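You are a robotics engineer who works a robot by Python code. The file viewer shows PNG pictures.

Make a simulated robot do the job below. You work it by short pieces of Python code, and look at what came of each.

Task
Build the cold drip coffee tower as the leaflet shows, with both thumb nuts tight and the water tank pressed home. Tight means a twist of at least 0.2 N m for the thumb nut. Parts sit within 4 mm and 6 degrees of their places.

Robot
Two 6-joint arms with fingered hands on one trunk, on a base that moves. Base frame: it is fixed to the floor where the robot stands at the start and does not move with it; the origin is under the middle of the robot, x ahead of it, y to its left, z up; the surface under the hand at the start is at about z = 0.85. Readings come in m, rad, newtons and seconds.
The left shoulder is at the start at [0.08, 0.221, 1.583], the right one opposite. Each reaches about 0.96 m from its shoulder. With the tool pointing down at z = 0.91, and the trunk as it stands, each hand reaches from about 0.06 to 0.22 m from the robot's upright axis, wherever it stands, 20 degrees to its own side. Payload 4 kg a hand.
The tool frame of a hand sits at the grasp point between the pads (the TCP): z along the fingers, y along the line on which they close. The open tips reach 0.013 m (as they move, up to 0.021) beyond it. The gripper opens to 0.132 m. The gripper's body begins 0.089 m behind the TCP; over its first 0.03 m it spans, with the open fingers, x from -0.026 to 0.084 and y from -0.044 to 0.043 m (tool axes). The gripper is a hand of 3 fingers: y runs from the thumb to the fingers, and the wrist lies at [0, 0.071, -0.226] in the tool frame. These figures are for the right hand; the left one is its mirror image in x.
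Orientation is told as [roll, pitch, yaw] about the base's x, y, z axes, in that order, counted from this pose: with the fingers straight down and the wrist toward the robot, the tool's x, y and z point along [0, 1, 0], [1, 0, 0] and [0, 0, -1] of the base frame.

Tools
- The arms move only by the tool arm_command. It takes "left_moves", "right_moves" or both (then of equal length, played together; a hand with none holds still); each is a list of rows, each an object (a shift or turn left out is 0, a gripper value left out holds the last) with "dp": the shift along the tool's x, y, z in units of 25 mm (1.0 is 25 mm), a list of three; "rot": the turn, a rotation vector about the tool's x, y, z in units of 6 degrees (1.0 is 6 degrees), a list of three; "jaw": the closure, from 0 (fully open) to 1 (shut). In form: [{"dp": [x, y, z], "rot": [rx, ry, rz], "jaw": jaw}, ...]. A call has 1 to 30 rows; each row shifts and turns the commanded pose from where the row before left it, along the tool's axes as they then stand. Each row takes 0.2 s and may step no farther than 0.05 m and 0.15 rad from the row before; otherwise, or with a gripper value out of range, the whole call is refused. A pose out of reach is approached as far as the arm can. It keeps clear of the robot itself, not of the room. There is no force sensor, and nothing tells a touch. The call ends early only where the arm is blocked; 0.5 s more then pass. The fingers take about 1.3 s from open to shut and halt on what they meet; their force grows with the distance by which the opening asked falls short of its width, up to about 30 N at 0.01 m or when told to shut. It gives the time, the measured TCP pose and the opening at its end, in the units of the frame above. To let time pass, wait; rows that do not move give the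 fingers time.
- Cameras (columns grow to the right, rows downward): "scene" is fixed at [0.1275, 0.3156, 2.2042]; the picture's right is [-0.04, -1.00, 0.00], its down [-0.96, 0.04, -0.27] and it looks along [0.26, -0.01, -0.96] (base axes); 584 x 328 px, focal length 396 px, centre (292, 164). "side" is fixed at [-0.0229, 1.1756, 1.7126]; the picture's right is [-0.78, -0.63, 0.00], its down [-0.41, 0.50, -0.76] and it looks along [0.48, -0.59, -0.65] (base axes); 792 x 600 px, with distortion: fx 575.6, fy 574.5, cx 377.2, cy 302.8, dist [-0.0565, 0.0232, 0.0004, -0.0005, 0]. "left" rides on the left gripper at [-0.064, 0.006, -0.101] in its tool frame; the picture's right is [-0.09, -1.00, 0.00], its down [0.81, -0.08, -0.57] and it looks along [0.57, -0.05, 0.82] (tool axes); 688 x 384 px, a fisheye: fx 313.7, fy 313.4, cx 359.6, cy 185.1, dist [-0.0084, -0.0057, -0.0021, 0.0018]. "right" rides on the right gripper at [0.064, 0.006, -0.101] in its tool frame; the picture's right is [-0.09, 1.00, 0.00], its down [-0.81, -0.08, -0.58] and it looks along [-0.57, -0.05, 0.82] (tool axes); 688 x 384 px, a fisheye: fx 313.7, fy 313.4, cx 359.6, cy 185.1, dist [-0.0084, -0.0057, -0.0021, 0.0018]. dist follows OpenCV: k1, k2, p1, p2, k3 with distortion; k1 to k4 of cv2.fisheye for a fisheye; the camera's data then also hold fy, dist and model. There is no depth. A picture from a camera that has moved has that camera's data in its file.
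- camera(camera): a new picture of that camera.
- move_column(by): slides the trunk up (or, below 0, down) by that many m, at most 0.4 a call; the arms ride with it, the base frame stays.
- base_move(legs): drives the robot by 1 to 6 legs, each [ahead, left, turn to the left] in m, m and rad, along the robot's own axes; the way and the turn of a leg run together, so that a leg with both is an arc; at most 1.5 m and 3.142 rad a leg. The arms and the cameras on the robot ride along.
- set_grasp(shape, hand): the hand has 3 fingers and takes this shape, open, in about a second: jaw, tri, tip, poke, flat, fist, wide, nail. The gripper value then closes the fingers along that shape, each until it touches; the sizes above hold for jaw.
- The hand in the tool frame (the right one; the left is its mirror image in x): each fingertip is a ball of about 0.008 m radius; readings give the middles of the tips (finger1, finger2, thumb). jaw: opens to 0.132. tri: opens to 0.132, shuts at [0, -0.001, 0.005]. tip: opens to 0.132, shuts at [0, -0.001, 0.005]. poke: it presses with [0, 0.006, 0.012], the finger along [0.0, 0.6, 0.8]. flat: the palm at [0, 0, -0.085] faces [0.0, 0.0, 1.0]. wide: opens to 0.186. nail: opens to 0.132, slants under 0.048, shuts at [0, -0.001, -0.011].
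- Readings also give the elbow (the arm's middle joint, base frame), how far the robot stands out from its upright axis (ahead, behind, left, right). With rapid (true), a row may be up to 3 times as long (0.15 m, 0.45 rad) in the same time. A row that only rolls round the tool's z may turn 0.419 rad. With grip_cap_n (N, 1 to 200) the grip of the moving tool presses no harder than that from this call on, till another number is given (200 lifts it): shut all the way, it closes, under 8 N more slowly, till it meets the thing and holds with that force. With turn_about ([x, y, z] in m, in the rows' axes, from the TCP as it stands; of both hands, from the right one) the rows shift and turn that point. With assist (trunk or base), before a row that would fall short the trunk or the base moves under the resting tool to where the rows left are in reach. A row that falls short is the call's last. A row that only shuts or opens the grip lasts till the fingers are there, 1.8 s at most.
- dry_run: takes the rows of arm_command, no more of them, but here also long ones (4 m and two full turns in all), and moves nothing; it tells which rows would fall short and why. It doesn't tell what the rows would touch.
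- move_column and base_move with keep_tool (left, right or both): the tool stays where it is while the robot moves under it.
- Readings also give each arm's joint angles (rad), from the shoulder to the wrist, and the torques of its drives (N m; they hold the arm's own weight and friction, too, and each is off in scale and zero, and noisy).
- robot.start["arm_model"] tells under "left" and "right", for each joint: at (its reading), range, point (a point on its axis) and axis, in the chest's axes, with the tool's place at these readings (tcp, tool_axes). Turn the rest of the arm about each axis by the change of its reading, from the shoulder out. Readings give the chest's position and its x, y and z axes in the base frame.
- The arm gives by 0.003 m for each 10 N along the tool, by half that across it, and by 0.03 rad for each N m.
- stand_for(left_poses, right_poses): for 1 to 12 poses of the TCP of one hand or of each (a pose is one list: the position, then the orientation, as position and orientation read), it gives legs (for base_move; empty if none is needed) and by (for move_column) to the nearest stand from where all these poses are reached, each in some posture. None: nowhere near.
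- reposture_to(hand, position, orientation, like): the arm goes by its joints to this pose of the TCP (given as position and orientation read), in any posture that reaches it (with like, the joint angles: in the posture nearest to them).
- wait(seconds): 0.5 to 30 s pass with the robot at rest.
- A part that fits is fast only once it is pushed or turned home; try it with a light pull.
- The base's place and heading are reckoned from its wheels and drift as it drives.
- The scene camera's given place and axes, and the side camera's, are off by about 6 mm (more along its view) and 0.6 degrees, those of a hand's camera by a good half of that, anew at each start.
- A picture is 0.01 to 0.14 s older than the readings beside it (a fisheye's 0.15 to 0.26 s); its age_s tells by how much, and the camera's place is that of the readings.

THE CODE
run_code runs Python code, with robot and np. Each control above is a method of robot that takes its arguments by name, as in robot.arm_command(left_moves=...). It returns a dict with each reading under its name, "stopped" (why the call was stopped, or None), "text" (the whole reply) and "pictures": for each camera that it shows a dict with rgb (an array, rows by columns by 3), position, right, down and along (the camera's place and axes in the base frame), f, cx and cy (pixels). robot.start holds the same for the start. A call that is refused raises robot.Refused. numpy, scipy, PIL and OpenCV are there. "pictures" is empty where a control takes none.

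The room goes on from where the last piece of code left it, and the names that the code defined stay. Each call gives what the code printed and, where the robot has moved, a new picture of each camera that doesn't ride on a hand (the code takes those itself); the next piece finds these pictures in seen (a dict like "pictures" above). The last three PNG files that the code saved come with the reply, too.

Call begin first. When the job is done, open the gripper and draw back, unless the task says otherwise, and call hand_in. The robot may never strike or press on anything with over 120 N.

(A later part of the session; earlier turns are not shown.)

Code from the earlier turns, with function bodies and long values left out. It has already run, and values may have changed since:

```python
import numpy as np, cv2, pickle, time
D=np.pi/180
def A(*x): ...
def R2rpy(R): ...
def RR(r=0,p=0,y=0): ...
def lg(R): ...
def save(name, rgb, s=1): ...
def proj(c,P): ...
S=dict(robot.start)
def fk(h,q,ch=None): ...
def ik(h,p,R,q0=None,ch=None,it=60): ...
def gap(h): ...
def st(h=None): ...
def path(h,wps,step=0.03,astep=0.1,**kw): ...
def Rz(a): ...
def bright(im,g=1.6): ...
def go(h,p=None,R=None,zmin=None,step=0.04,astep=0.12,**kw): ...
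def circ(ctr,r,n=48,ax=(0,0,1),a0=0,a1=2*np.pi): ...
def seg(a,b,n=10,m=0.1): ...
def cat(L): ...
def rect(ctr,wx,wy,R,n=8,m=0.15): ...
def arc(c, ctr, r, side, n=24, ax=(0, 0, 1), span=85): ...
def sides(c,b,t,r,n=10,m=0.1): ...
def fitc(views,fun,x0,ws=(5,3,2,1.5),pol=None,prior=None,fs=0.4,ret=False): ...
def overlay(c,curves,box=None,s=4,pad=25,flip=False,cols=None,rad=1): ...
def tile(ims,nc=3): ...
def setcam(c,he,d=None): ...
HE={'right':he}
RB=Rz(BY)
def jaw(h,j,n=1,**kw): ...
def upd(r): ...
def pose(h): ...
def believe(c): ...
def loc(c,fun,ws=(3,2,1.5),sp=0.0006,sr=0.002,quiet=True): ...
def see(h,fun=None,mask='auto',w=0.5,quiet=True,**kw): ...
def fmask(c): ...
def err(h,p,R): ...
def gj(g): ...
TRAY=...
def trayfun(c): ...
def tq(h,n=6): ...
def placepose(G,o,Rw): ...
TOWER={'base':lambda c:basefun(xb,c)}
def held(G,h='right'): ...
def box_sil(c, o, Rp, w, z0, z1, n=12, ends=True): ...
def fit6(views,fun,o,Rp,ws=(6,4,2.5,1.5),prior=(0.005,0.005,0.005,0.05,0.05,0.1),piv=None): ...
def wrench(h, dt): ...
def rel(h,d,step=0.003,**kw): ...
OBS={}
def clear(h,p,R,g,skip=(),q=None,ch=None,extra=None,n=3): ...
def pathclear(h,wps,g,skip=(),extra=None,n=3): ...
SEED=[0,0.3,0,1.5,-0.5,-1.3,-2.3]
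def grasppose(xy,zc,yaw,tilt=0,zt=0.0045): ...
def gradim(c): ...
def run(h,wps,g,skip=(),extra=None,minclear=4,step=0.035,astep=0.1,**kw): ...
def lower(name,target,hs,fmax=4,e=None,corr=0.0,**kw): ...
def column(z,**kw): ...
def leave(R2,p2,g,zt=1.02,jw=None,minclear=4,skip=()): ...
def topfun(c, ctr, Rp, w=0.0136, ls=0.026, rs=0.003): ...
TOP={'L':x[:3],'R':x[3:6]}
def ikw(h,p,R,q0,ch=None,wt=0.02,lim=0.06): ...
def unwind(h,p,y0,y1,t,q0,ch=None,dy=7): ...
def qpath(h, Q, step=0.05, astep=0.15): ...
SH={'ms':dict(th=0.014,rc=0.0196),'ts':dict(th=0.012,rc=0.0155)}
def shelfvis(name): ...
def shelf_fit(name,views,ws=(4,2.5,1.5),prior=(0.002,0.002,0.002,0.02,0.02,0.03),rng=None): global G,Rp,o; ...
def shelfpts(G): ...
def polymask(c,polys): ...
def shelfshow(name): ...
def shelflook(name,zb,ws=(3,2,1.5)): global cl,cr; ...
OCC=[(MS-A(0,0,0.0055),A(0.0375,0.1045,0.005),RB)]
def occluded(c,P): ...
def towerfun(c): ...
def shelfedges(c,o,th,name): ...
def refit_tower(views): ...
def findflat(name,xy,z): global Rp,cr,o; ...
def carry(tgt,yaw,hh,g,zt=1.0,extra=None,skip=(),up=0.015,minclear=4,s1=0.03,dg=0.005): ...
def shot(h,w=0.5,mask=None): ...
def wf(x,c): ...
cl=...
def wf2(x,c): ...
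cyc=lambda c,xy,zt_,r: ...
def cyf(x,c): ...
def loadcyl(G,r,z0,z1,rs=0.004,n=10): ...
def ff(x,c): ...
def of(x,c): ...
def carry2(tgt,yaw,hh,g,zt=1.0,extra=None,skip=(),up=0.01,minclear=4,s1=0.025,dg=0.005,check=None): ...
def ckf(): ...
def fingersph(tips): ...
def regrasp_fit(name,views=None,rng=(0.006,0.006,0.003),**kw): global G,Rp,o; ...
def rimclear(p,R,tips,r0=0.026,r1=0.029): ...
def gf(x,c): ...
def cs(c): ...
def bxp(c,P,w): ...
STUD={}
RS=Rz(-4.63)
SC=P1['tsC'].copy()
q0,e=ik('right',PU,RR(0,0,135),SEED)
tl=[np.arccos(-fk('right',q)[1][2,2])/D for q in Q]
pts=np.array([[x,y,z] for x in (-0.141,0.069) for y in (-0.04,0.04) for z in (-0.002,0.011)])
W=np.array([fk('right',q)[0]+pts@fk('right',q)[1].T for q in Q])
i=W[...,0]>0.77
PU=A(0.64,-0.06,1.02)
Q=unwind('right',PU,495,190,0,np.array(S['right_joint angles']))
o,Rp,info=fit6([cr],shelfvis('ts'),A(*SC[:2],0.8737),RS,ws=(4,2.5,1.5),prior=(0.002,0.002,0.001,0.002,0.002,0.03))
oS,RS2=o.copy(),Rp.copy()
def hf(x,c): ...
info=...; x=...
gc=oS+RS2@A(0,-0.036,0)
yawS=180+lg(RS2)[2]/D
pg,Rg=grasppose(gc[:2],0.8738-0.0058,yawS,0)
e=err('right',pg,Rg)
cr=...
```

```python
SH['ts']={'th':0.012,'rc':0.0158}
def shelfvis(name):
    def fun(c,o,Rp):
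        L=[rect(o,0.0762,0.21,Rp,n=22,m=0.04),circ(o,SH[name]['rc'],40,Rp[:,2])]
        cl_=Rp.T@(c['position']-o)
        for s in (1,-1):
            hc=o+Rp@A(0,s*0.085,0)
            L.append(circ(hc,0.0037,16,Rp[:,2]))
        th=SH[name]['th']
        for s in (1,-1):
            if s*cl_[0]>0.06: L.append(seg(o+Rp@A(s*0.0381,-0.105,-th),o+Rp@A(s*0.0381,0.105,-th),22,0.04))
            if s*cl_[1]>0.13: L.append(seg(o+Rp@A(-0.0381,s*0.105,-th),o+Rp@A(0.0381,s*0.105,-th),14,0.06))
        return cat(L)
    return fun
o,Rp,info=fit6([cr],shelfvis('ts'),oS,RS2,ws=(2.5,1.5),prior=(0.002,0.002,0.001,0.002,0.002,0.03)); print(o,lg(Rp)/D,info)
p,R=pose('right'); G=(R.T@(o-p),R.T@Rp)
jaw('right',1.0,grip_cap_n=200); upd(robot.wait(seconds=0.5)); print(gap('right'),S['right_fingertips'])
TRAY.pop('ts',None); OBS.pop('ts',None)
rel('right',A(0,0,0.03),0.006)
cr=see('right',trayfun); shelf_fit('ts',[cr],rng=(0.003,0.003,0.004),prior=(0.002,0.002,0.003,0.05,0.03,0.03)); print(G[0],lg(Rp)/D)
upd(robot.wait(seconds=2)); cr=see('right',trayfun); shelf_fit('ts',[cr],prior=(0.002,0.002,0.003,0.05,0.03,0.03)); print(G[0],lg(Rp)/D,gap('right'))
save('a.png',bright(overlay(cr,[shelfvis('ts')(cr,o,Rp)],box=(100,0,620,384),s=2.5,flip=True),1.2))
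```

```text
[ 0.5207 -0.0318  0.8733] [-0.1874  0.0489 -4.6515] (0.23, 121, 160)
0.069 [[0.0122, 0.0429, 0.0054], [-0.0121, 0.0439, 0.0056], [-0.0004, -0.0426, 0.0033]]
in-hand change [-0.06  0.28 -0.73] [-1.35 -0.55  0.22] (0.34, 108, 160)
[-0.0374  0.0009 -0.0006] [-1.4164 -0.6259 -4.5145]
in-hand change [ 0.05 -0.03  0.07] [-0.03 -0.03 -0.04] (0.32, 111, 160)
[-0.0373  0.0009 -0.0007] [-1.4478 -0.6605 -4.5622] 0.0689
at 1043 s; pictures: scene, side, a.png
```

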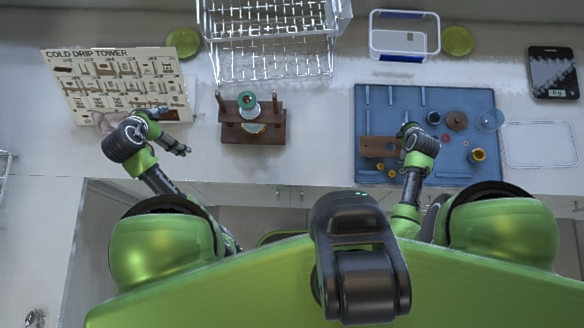

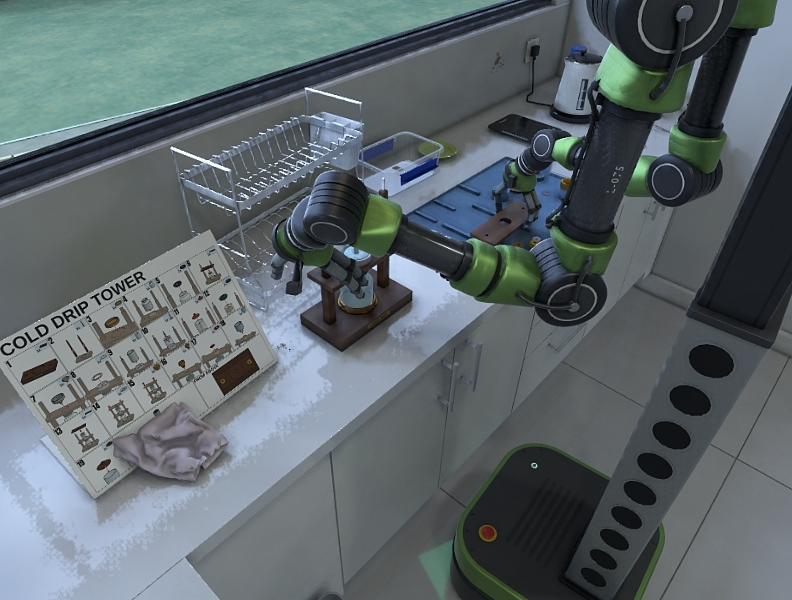

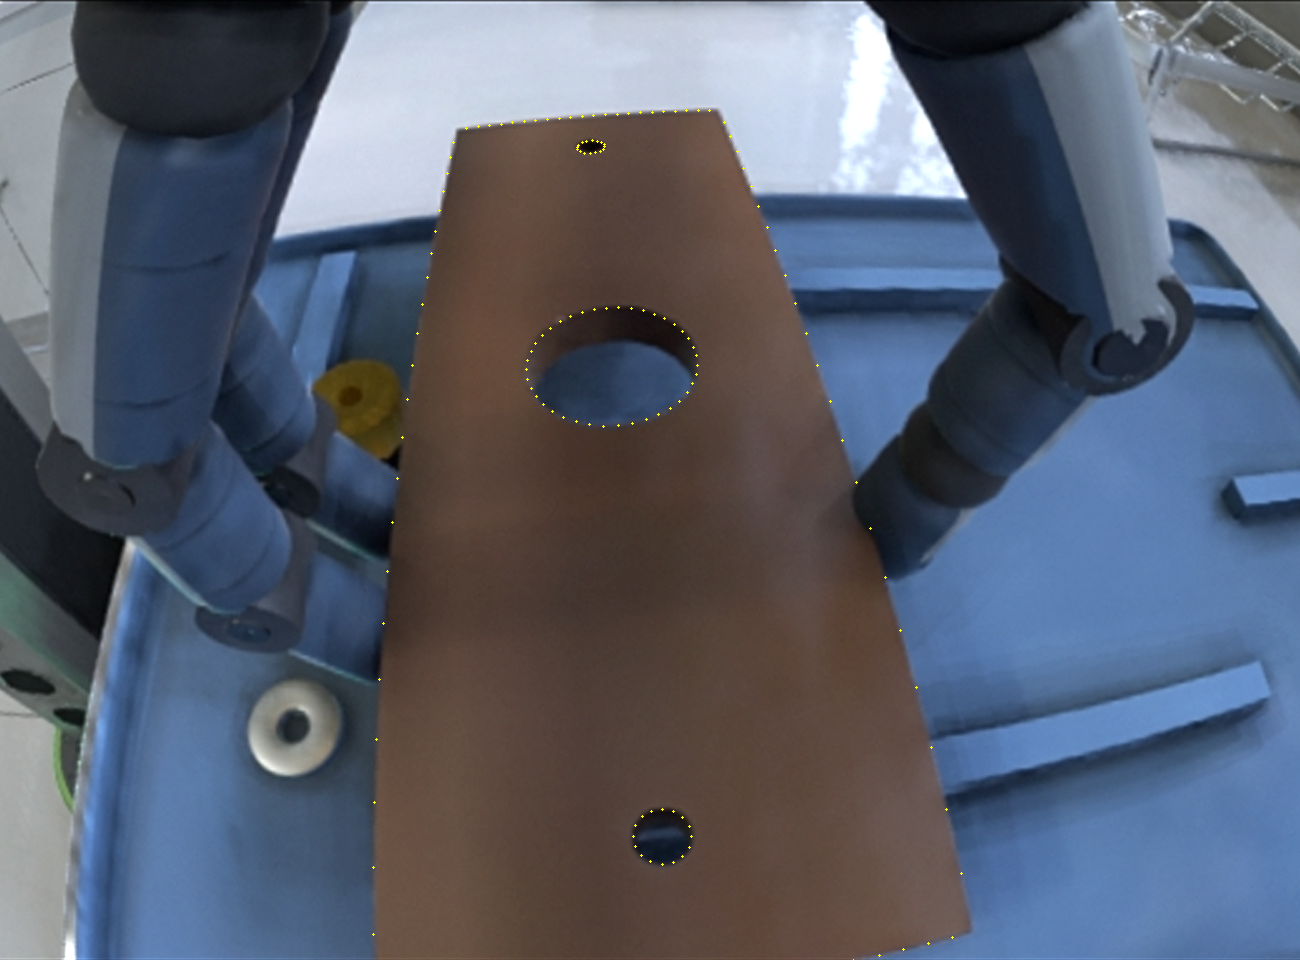

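```python
p,R=pose('right'); ex=shelfpts(G)
run('right',[(A(p[0],p[1],1.0),R),(PU,RR(0,0,190))],0.07,extra=ex,step=0.025)
Q=unwind('right',PU,190,495,0,np.array(S['right_joint angles']))
print(min([clear('right',*fk('right',q)[:2],0.07,q=q,extra=ex)[0] for q in Q]))
r=path('right',qpath('right',Q[1:]),0.05,0.11); st('right')
cr=see('right',None); shelf_fit('ts',[cr],rng=(0.003,0.003,0.003),prior=(0.002,0.002,0.003,0.05,0.03,0.03)); print(G[0],gap('right'))
save('a.png',bright(overlay(cr,[shelfvis('ts')(cr,o,Rp)],box=(100,0,620,384),s=2,flip=True),1.2))
```

```text
plan True [ 0.29  0.15  0.    1.63  0.32 -1.15  2.64] [(32.6, 'nut1', 'load'), (43.7, 'nut2', 'finger'), (47.7, 'w1', 'finger')]
(42.5, 'rack', 'load')
right p [ 0.644  -0.0608  1.0173] rpy [  0.1   0.4 135.2] gap 0.0683 q [0.14, 0.157, 0.0, 1.606, -0.431, -1.197, -2.456] t 1064.7 stopped None
in-hand change [ 0.63  0.25 -2.02] [-1.45  0.7   0.29] (0.43, 76, 160)
[-0.038   0.0006  0.0013] 0.0683
at 1065 s; pictures: scene, side, a.png
```

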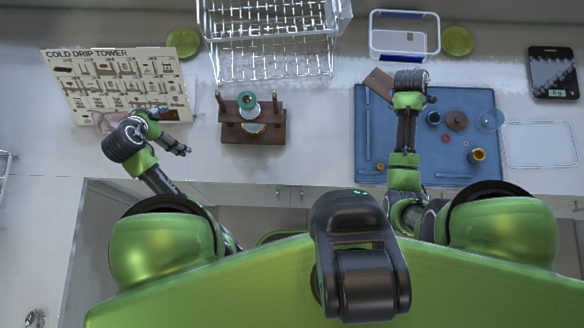

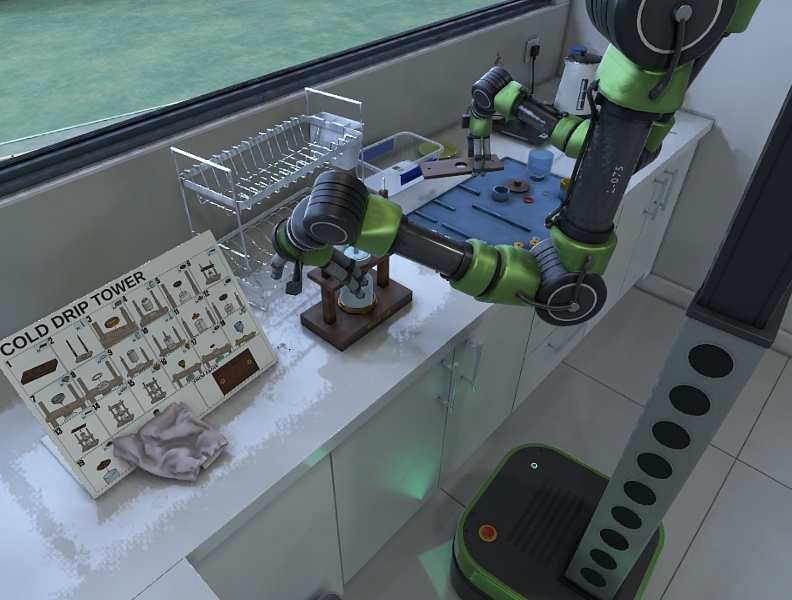

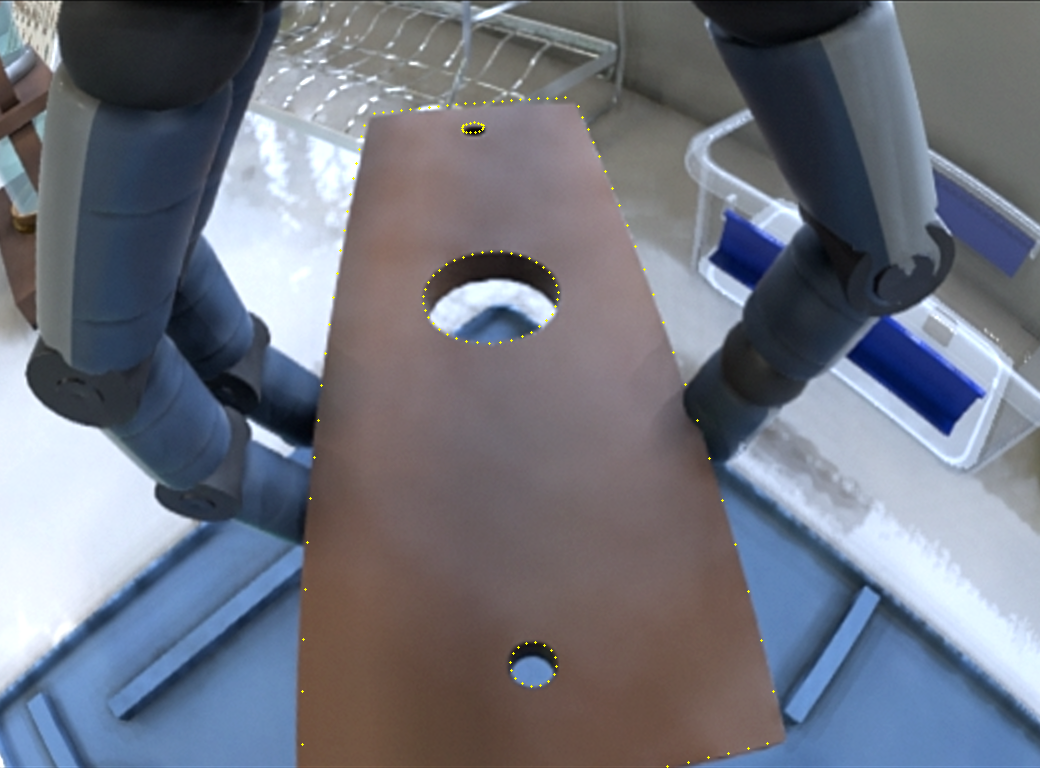

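```python
for i in range(2): shelf_fit('ts',[cr],ws=(5,3,2,1.5),prior=(0.002,0.002,0.003,0.05,0.05,0.03))
print(G[0],lg(G[1]@np.diag([1,-1,-1]))/D)
dS=STUD['L'][:2]-STUD['R'][:2]; RT=Rz(np.arctan2(-dS[0],dS[1])/D); CS=A(*(STUD['L'][:2]+STUD['R'][:2])/2,1.129+0.012)
pp,Rr=placepose(G,CS+A(0,0,0.029+0.016),RT); ex=shelfpts(G); print(pp,R2rpy(Rr)/D)
wps=[(A(0.60,0.0,1.08),Rz(-32)@Rr),(A(0.57,0.12,1.19),Rz(-22)@Rr),(A(0.585,0.27,pp[2]+0.012),Rz(-8)@Rr),(pp+A(-0.01,-0.03,0.012),Rr),(pp,Rr)]
run('right',wps,0.07,extra=ex,step=0.025,astep=0.08)
def shelflook(name,zb,ws=(3,2,1.5),rng=None):
    global cr,cl
    o0,R0_=held(G); th=SH[name]['th']
    out=[]
    for h in ('right','left'):
        c=shot(h,0.5 if h=='right' else 0); fm=fmask(c)
        P=[np.array([o0+R0_@A(sx*0.038,sy*0.105,z) for sx,sy in [(1,1),(-1,1),(-1,-1),(1,-1)]]) for z in (0,-th)]
        m=polymask(c,P)
        c['mask']=fm|m; c['info']=loc(c,towerfun); c['mask']=fm; believe(c); out.append(c)
    cr,cl=out
    shelf_fit(name,[cr,cl],ws=ws,prior=(0.002,0.002,0.002,0.04,0.03,0.03),rng=rng)
    E={k:(o+Rp@A(0,s*0.085,-th)-A(*STUD[k][:2],zb))*1000 for k,s in (('L',1),('R',-1))}
    print('  L',np.round(E['L'],2),'R',np.round(E['R'],2),'rot',np.round(lg(Rp@RT.T)/D,2),cr['info'],cl['info']); return E
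E=shelflook('ts',1.158,ws=(5,3,2,1.5))
def shelfshow(name):
    def bx(c,k,w=30): u=proj(c,o+Rp@A(0,0.085 if k=='L' else -0.085,-0.006)); return (u[0]-w,u[1]-w,u[0]+w,u[1]+w)
    cv=lambda c:[shelfvis(name)(c,o,Rp),cat([circ(A(*STUD[k][:2],1.158),0.002,10) for k in 'LR']+[rect(TOP[k],0.0134,0.0134,RB,n=3) for k in 'LR'])]
    save('a.png',tile([bright(overlay(c,cv(c),box=bx(c,k,w),s=220/w,flip=True),1.4) for c,k,w in ((cr,'R',25),(cr,'L',25),(cl,'L',45),(cl,'R',30))],4))
shelfshow('ts'); save('b.png',tile([bright(cr['rgb'][::-1,::-1],1.2),bright(cl['rgb'][::-1,::-1],1.2)],2))
```

```text
in-hand change [ 0.08 -0.51  0.2 ] [ 0.12  1.45 -0.47] (0.3, 98, 160)
in-hand change [-0.    0.01  0.01] [-0.03 -0.02  0.01] (0.28, 97, 160)
[-0.0377  0.0002  0.0011] [ -3.0223   2.6158 -90.3203]
[0.6267 0.4021 1.1848] [ -3.5873   0.2474 175.4041]
plan True [-0.71  0.5   0.    1.6  -0.44 -1.53 -2.44] [(13.7, 'studR', 'load'), (13.8, 'studL', 'load'), (37.4, 'rack', 'load')]
in-hand change [-0.19 -1.98  1.19] [-1.12 -0.2  -0.59] (0.25, 206, 356)
  L [-2.63 -3.32 18.04] R [-3.46 -3.75 20.32] rot [-0.78 -0.19 -0.27] (9, 0, 443) (0.32, 345, 548)
at 1072 s; pictures: scene, side, a.png, b.png
```

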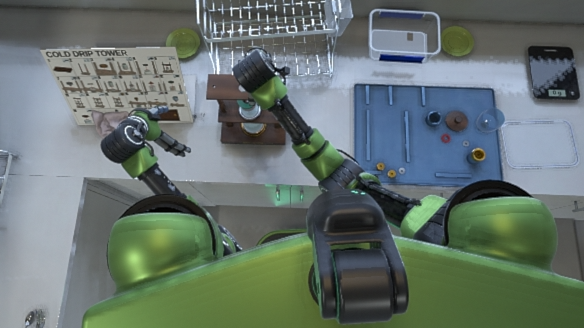

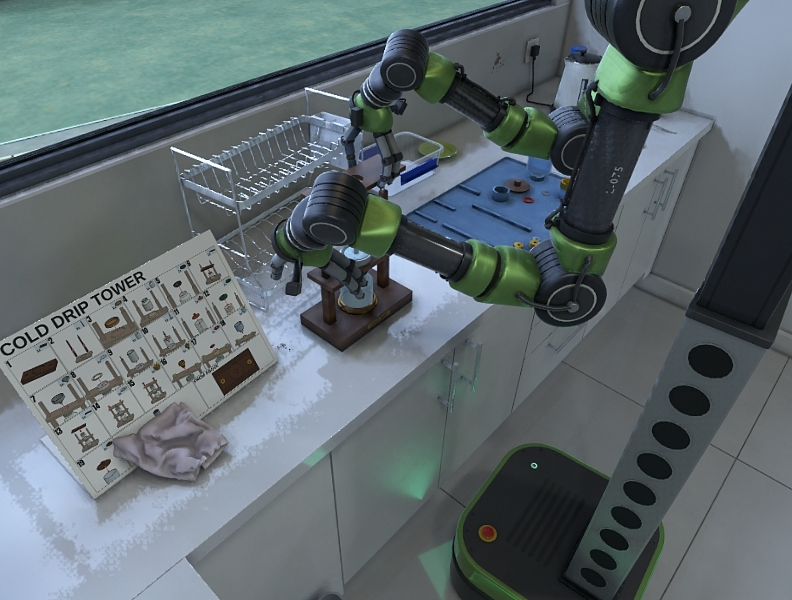

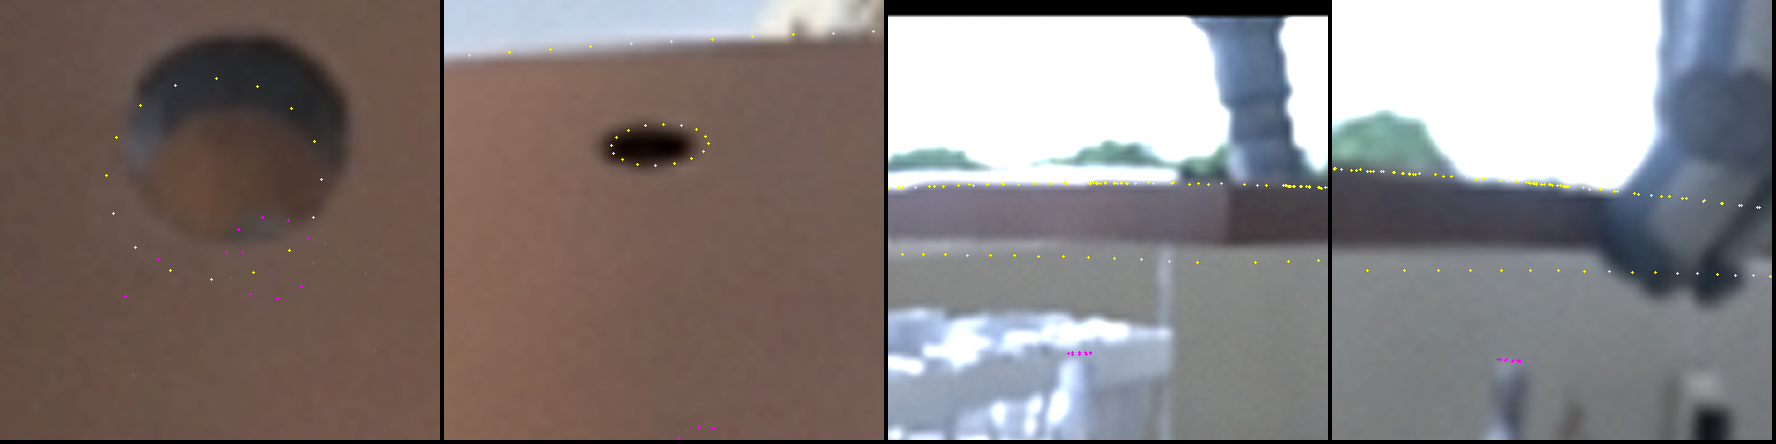

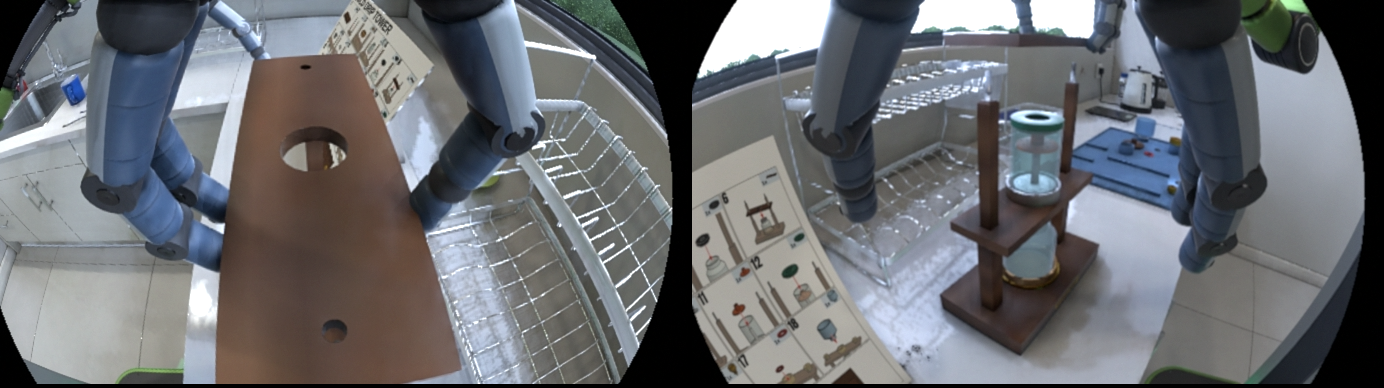

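```python
SH['ts']['th']=0.0095
def handoff(c,d):
    setcam(c,HE['right'],d); believe(c)
def tslook(zb=1.158,w=0.5,show=True,ws=(4,2.5,1.5)):
    global cr,cl,G,o,Rp,dH
    cr=shot('right',w); cr['mask']=fmask(cr); handoff(cr,np.zeros(6))
    o0,R0_=held(G); o1,R1,i1=fit6([cr],shelfvis('ts'),o0,R0_,ws=ws,prior=(0.002,0.002,0.002,0.04,0.03,0.03)); p,R=pose('right'); Gn=(R.T@(o1-p),R.T@R1)
    print('in-hand',np.round((Gn[0]-G[0])*1000,2),np.round(lg(R1@R0_.T)/D,2),i1); G=Gn
    cl=shot('left',0); fm=fmask(cl); th=SH['ts']['th']
    P=[np.array([o1+R1@A(sx*0.038,sy*0.105,z) for sx,sy in [(1,1),(-1,1),(-1,-1),(1,-1)]]) for z in (0,-th)]
    cl['mask']=fm|polymask(cl,P); cl['info']=loc(cl,towerfun); cl['mask']=fm; believe(cl)
    def sil(c,o,Rp):
        L=[]; cl_=Rp.T@(c['position']-o); Pt=lambda x,y,z:o+Rp@A(x*0.0381,y*0.105,z*th)
        L+=[seg(Pt(-1,1,0),Pt(1,1,0),14,0.06),seg(Pt(-1,1,-1),Pt(1,1,-1),14,0.06),seg(Pt(-1,-1,0),Pt(-1,1,0),16,0.06),seg(Pt(-1,-1,-1),Pt(-1,1,-1),16,0.06)]
        for x,y in ((1,1),(-1,1),(-1,-1)): L.append(seg(Pt(x,y,0),Pt(x,y,-1),10,0.2))
        return cat(L)
    o,Rp,i2=fit6([cl],sil,o1,R1,ws=ws,prior=(0.001,0.001,0.001,0.003,0.003,0.003)); print('left says',np.round((o-o1)*1000,2),np.round(lg(Rp@R1.T)/D,2),i2,cl['info'])
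    E={}
    for nm,(oo,RRr) in (('arm',(o1,R1)),('left',(o,Rp))):
        E[nm]={k:(oo+RRr@A(0,s*0.085,-th)-A(*STUD[k][:2],zb))*1000 for k,s in (('L',1),('R',-1))}
        print(' ',nm,'L',np.round(E[nm]['L'],2),'R',np.round(E[nm]['R'],2),'rot',np.round(lg(RRr@RT.T)/D,2))
    if show:
        def bx(c,P,w,h=None): u=proj(c,P); h=h or w; return (u[0]-w,u[1]-h,u[0]+w,u[1]+h)
        tw=lambda c: cat([circ(A(*STUD[k][:2],1.158),0.0022,10) for k in 'LR']+[rect(TOP[k],0.0134,0.0134,RB,n=3) for k in 'LR']+[box_sil(c,TOP['L'],RB,0.0134,-0.122,0,n=30),sides(c,A(*STUD['L'][:2],1.13),A(*STUD['L'][:2],1.157),0.003,8)])
        ims=[bright(overlay(cr,[shelfvis('ts')(cr,o1,R1),tw(cr)],box=bx(cr,o1+R1@A(0,-0.085,-0.004),25),s=9,flip=True),1.4),
             bright(overlay(cr,[shelfvis('ts')(cr,o1,R1),tw(cr)],box=bx(cr,o1,45),s=5,flip=True),1.4),
             bright(overlay(cl,[sil(cl,o,Rp),tw(cl),circ(o+Rp@A(0,0.085,-th),0.0037,12)],box=bx(cl,o1+R1@A(-0.02,0.04,-0.015),100,50),s=4.5,flip=True),1.3)]
        save('a.png',np.hstack([cv2.copyMakeBorder(np.clip(i,0,255).astype(np.uint8),0,460-i.shape[0],0,4,cv2.BORDER_CONSTANT) for i in ims]))
    return E
G=(A(-0.0377,0.0002,0.0011),G[1])
E=tslook(ws=(6,4,2.5,1.5))
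```

```text
in-hand [ 0.06 -0.13  0.68] [0.35 0.19 0.61] (0.37, 92, 160)
left says [-1.29  2.32  2.2 ] [-0.46 -0.14  0.26] (0.2, 75, 90) (0.32, 344, 548)
  arm L [-3.24 -1.16 19.19] R [-2.27 -1.73 20.47] rot [-0.44 -0.01  0.34]
  left L [-4.88  1.1  20.72] R [-3.15  0.5  23.33] rot [-0.89 -0.15  0.6 ]
at 1073 s; pictures: scene, side, a.png
```

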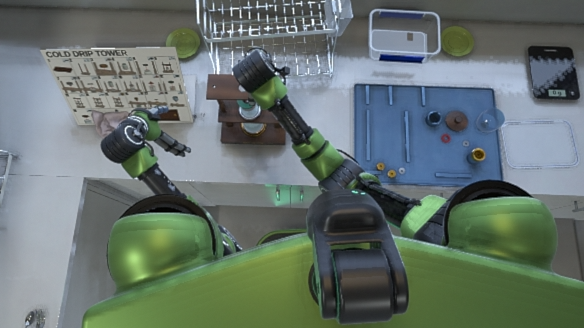

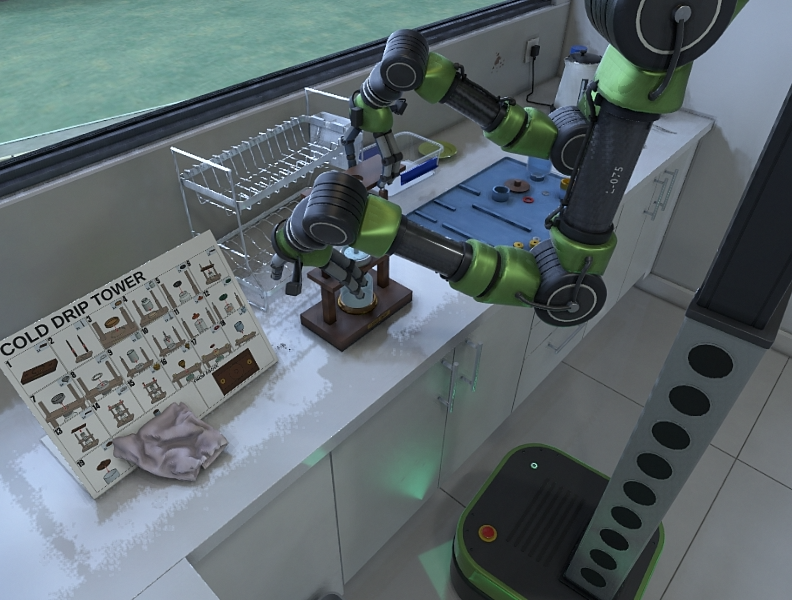

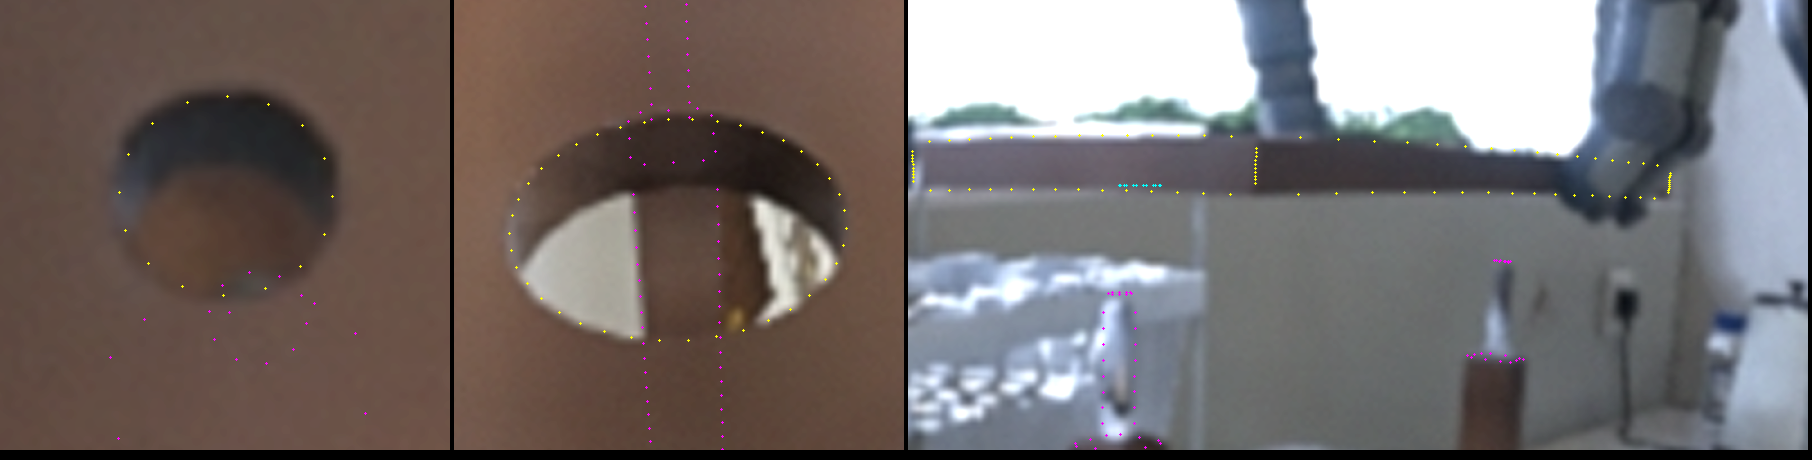

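```python
def shelfvis(name):
    def fun(c,o,Rp):
        L=[rect(o,0.0762,0.21,Rp,n=22,m=0.04),circ(o,0.016,40,Rp[:,2])]
        for s in (1,-1): L.append(circ(o+Rp@A(0,s*0.085,0),0.0039,20,Rp[:,2]))
        return cat(L)
    return fun
def tsmove(h,dx=(0,0),dyaw=0,step=0.004):
    pp,Rr=placepose(G,A(CS[0]+dx[0],CS[1]+dx[1],1.158+0.0095+h),Rz(dyaw)@RT); path('right',[(pp,Rr)],step,0.02)
tsmove(0.005); E=tslook()
```

```text
in-hand [-0.04  0.04 -0.01] [-0.03 -0.04  0.01] (0.27, 117, 168)
left says [ 0.36 -1.82  1.87] [-0.42  0.01 -0.2 ] (0.23, 83, 90) (0.33, 349, 548)
  arm L [0.51 0.83 4.43] R [0.16 0.35 4.7 ] rot [-0.1  -0.04 -0.11]
  left L [ 1.18 -1.09  5.67] R [ 0.22 -1.52  7.21] rot [-0.52 -0.03 -0.31]
at 1074 s; pictures: scene, side, a.png
```

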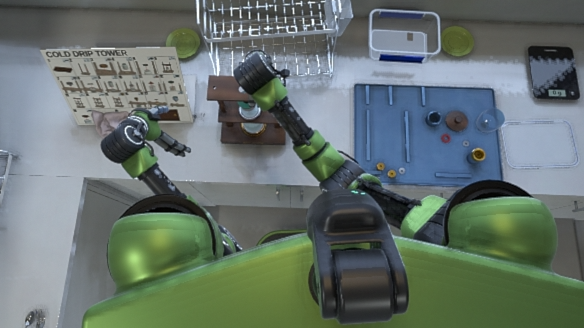

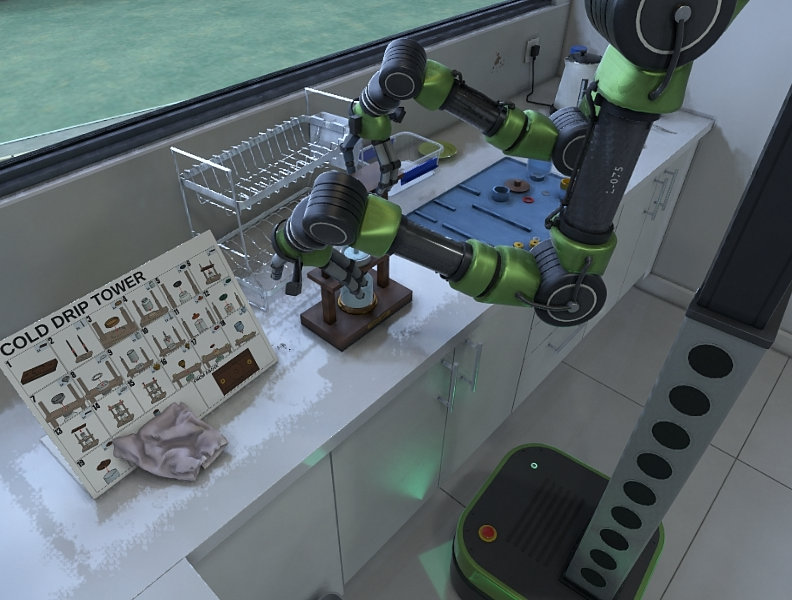

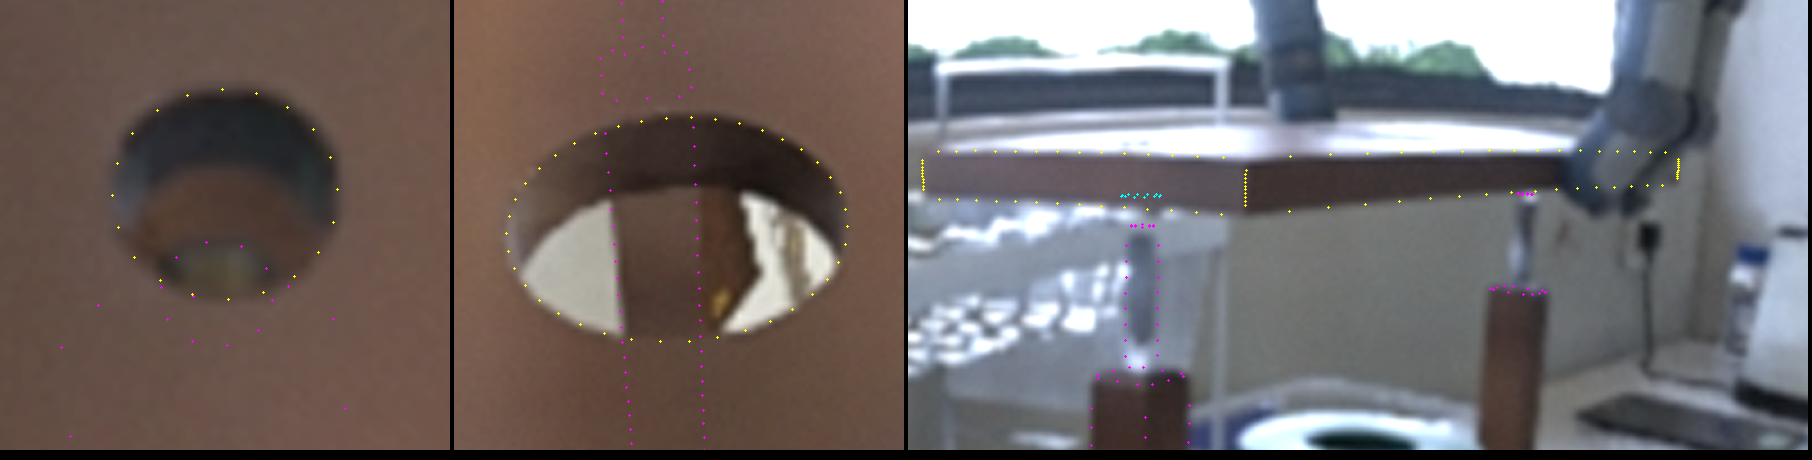

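```python
T0=tq('right',3)
rel('right',A(0,-0.0004,-0.003),0.002)
for k in range(3):
    rel('right',A(0,0,-0.003),0.002); E=tslook(); w=wrench('right',tq('right',1)-T0); print('  force',np.round(w,2))
    if w[2]<-3 or abs(E['arm']['L'][2]-E['arm']['R'][2])>2.5: break
```

```text
in-hand [0.   0.01 0.03] [-0.03  0.01 -0.01] (0.32, 116, 168)
left says [ 0.1  -1.3   1.29] [-0.39  0.   -0.23] (0.16, 82, 90) (0.35, 338, 548)
  arm L [ 0.59  0.18 -0.49] R [ 0.28 -0.31 -0.29] rot [-0.07 -0.08 -0.09]
  left L [ 1.04 -1.22  0.22] R [ 0.04 -1.64  1.58] rot [-0.47 -0.07 -0.33]
  force [-1.37  0.11 -0.6  -0.08 -0.39 -0.19]
in-hand [-0.03  0.04  0.01] [0.   0.   0.03] (0.27, 120, 168)
left says [ 0.63 -1.58  0.93] [-0.14 -0.04 -0.16] (0.16, 77, 90) (0.33, 337, 548)
  arm L [ 0.28  0.29 -3.75] R [-0.07 -0.19 -3.51] rot [-0.08 -0.03 -0.11]
  left L [ 1.17 -1.34 -3.02] R [ 0.33 -1.78 -2.37] rot [-0.22 -0.07 -0.27]
  force [-3.57 -1.26  1.19  0.3  -0.72  0.02]
in-hand [-0.08  0.02  0.05] [0.   0.02 0.02] (0.29, 115, 168)
left says [ 0.91 -2.71  1.5 ] [-0.18 -0.08 -0.19] (0.17, 78, 90) (0.33, 337, 548)
  arm L [ 0.01  1.41 -7.39] R [-0.23  0.92 -7.1 ] rot [-0.1   0.02 -0.07]
  left L [ 1.21 -1.35 -6.15] R [ 0.42 -1.8  -5.35] rot [-0.27 -0.06 -0.25]
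  force [-0.2  -0.2  -1.49  0.1  -0.07 -0.06]
at 1082 s; pictures: scene, side, a.png
```

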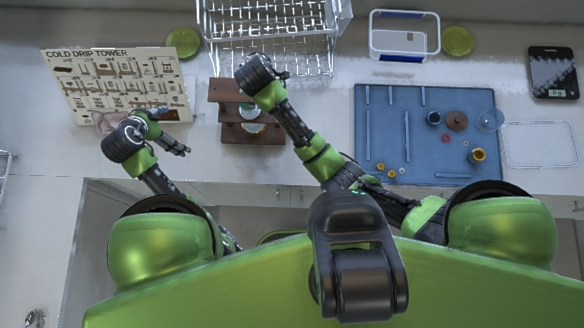

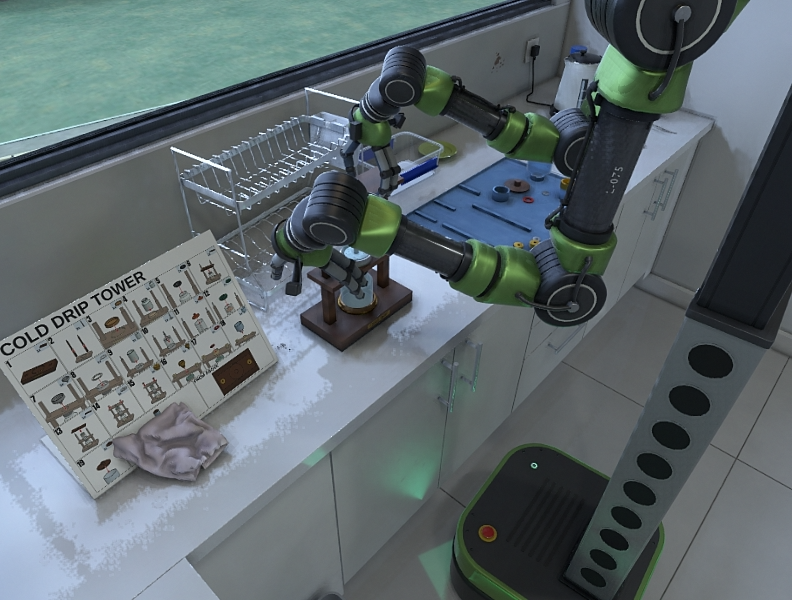

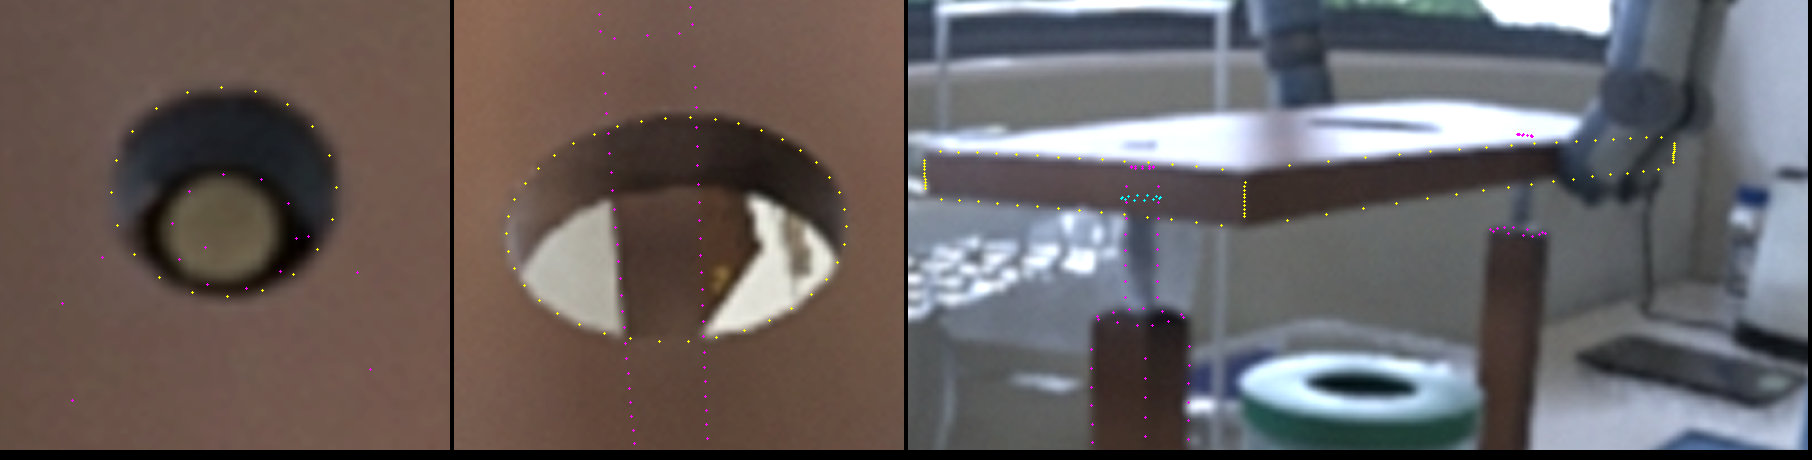

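```python
rel('right',A(0,0,-0.009),0.003); E=tslook(zb=1.129); w=wrench('right',tq('right',1)-T0); print('  force',np.round(w,2))
if w[2]>-3:
    rel('right',A(0,0,-0.009),0.003); E=tslook(zb=1.129); w=wrench('right',tq('right',1)-T0); print('  force',np.round(w,2))
    for k in range(4):
        if w[2]<-3: break
        rel('right',A(0,0,-0.002),0.002); E=tslook(zb=1.129); w=wrench('right',tq('right',2)-T0); print('  force',np.round(w,2))
```

```text
in-hand [-0.21 -0.01  0.1 ] [ 0.   -0.17 -0.04] (0.26, 112, 168)
left says [ 0.89 -3.05  0.4 ] [-0.23  0.19 -0.03] (0.15, 78, 90) (0.33, 329, 548)
  arm L [ 0.45  1.17 13.96] R [-0.06  0.7  14.03] rot [-0.04 -0.19 -0.16]
  left L [ 1.34 -1.92 13.99] R [ 0.77 -2.38 14.79] rot [-0.27  0.01 -0.18]
  force [ 0.81  2.15 -1.97 -0.43  0.03 -0.26]
in-hand [-0.48  0.03  0.23] [-0.05 -0.05  0.01] (0.24, 106, 168)
left says [-0.6  -2.97  1.11] [-0.22  0.22 -0.54] (0.12, 75, 90) (0.31, 325, 548)
  arm L [1.1  2.47 4.26] R [0.64 2.   4.62] rot [-0.14 -0.24 -0.14]
  left L [ 1.26 -0.6   5.02] R [-0.8  -0.94  6.07] rot [-0.36 -0.03 -0.69]
  force [-1.52 -1.41 -0.13  0.27 -0.29  0.05]
in-hand [-0.31 -0.05  0.17] [0.02 0.09 0.06] (0.19, 97, 168)
left says [ 0.76 -3.54  0.83] [-0.23 -0.06 -0.47] (0.17, 72, 90) (0.33, 326, 548)
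  arm L [0.7  1.73 2.29] R [0.42 1.25 2.65] rot [-0.13 -0.13 -0.08]
  left L [ 2.16 -1.91  2.79] R [ 0.5  -2.28  3.81] rot [-0.36 -0.19 -0.55]
  force [-0.12 -1.58 -0.04  0.37  0.01  0.04]
in-hand [ 0.2   0.15 -0.26] [ 0.08 -0.37 -0.05] (0.22, 107, 168)
left says [ 0.74 -2.13  1.79] [-0.16  0.17  0.05] (0.24, 68, 90) (0.31, 311, 548)
  arm L [-0.21  1.99 -0.28] R [-0.66  1.51 -0.26] rot [-0.05 -0.55 -0.14]
  left L [ 0.42 -0.17  1.25] R [ 0.13 -0.65  1.79] rot [-0.21 -0.38 -0.08]
  force [-1.89 -1.18 -0.8   0.37 -0.42 -0.  ]
in-hand [ 0.07 -0.04 -0.34] [ 0.19  0.11 -0.02] (0.23, 106, 168)
left says [ 2.52 -6.07 -0.11] [-0.18 -0.   -0.02] (0.2, 65, 90) (0.32, 327, 548)
  arm L [0.77 2.32 0.62] R [ 0.29  1.85 -0.06] rot [ 0.2  -0.41 -0.15]
  left L [ 3.32 -3.78  0.25] R [ 2.79 -4.24  0.1 ] rot [ 0.02 -0.41 -0.17]
  force [-2.83 -1.96 -3.98  0.53 -0.64  0.12]
at 1092 s; pictures: scene, side, a.png
```

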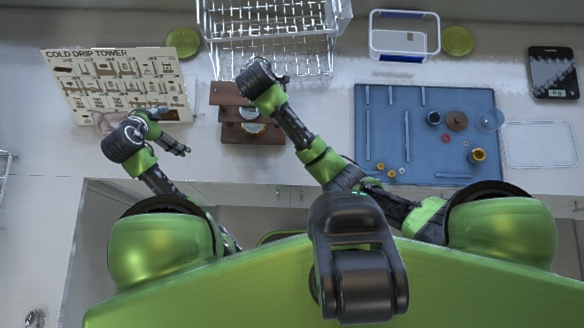

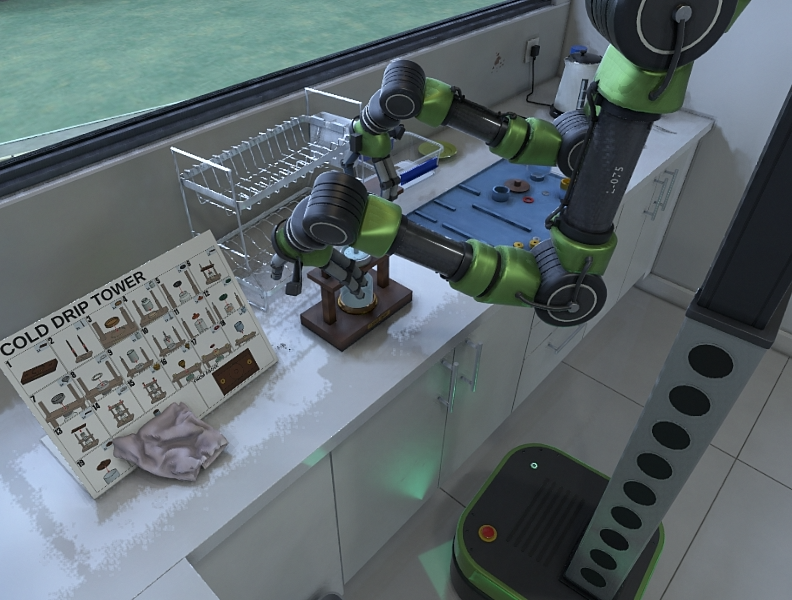

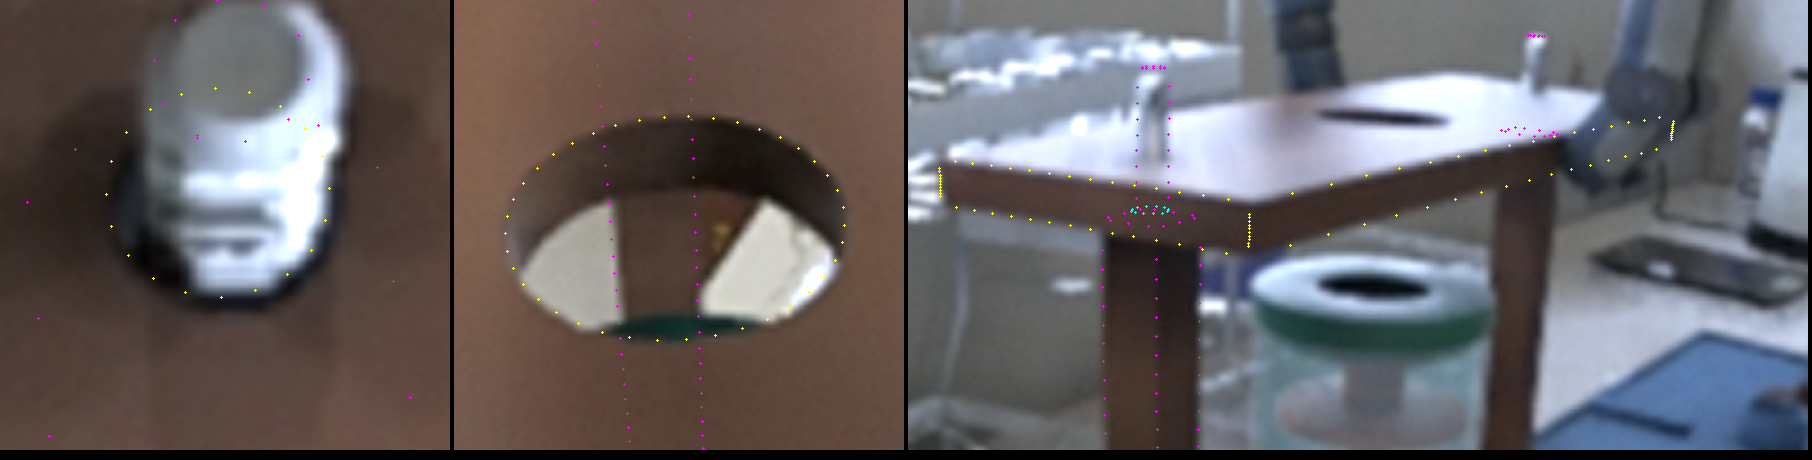

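```python
jaw('right',gj(0.092)); rel('right',A(0,0,0.05),0.01)
TS=A(CS[0],CS[1],1.1385)
OCC.append((TS-A(0,0,0.005),A(0.0375,0.1045,0.0045),RT))
TOWER.pop('tops',None)
V=[see('right',towerfun,quiet=False)]
for p_,y_ in (((0.60,0.40,1.195),150),((0.63,0.48,1.195),160),((0.59,0.44,1.195),195)):
    run('right',[(A(*p_),RR(0,0,y_))],0.09,step=0.02); V.append(see('right',towerfun,quiet=False))
V.append(see('left',towerfun,w=0,quiet=False))
def tsf(c,o,Rp): 
    L=[rect(o,0.0762,0.21,Rp,n=22,m=0.04),circ(o,0.016,40,Rp[:,2])]; cl_=Rp.T@(c['position']-o); th=0.0095
    for s in (1,-1):
        if s*cl_[0]>0.07: L.append(seg(o+Rp@A(s*0.0381,-0.105,-th),o+Rp@A(s*0.0381,0.105,-th),22,0.04))
        if s*cl_[1]>0.14: L.append(seg(o+Rp@A(-0.0381,s*0.105,-th),o+Rp@A(0.0381,s*0.105,-th),14,0.06))
    return cat(L)
TS,RTS,info=fit6(V,tsf,TS,RT,ws=(4,2.5,1.5),prior=(0.003,0.003,0.002,0.02,0.02,0.03)); print(TS,lg(RTS)/D,info)
for k in 'LR':
    vs=[c for c in V if 10<proj(c,TOP[k]+A(0,0,0.015))[1]<375]
    def sf(x,c):
        b=A(x[0],x[1],1.140); t=A(x[0],x[1],1.155)
        return cat([sides(c,b,t,0.003,12),arc(c,A(x[0],x[1],x[2]),0.0024,-1,8,span=50)])
    x,info=fitc(vs,sf,[*STUD[k][:2],1.157],ws=(2.5,1.5),prior=[0.002,0.002,0.002]); print(k,x,info,len(vs)); STUD[k+'2']=x.copy()
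save('a.png',tile([bright(overlay(c,[tsf(c,TS,RTS)],box=(100,0,620,384),s=1.25,flip=True),1.2) for c in V],3))
```

```text
loc right [0. 0. 0. 0. 0. 0.] (9, 0, 50)
plan True [-0.78  0.55  0.    1.54 -0.69 -1.81 -2.11] [(33.0, 'studR', 'finger'), (54.9, 'postR', 'finger'), (82.1, 'cylT', 'finger')]
loc right [ 0.4 -0.   0.8  0.7  0.3  0.1] (0.23, 67, 95)
plan True [-0.83  0.73  0.    1.22 -0.64 -1.63 -2.11] [(42.8, 'studR', 'finger'), (51.4, 'studL', 'finger'), (60.7, 'postR', 'finger')]
loc right [ 0.1 -0.  -0.  -0.  -0.4  0. ] (0.07, 11, 24)
plan True [-0.78  0.5   0.    1.63 -0.33 -1.51 -2.7 ] [(60.1, 'studL', 'finger'), (71.5, 'postL', 'finger'), (83.2, 'cylT', 'finger')]
Traceback (most recent call last):
  File "code163", line 7, in <module>
    run('right',[(A(*p_),RR(0,0,y_))],0.09,step=0.02); V.append(see('right',towerfun,quiet=False))
                                                                ~~~^^^^^^^^^^^^^^^^^^^^^^^^^^^^^^
cv2.error: OpenCV(4.12.0) /io/opencv/modules/imgproc/src/imgwarp.cpp:1703: error: (-215:Assertion failed) !_map1.empty() in function 'remap'
at 1102 s; pictures: scene, side
```

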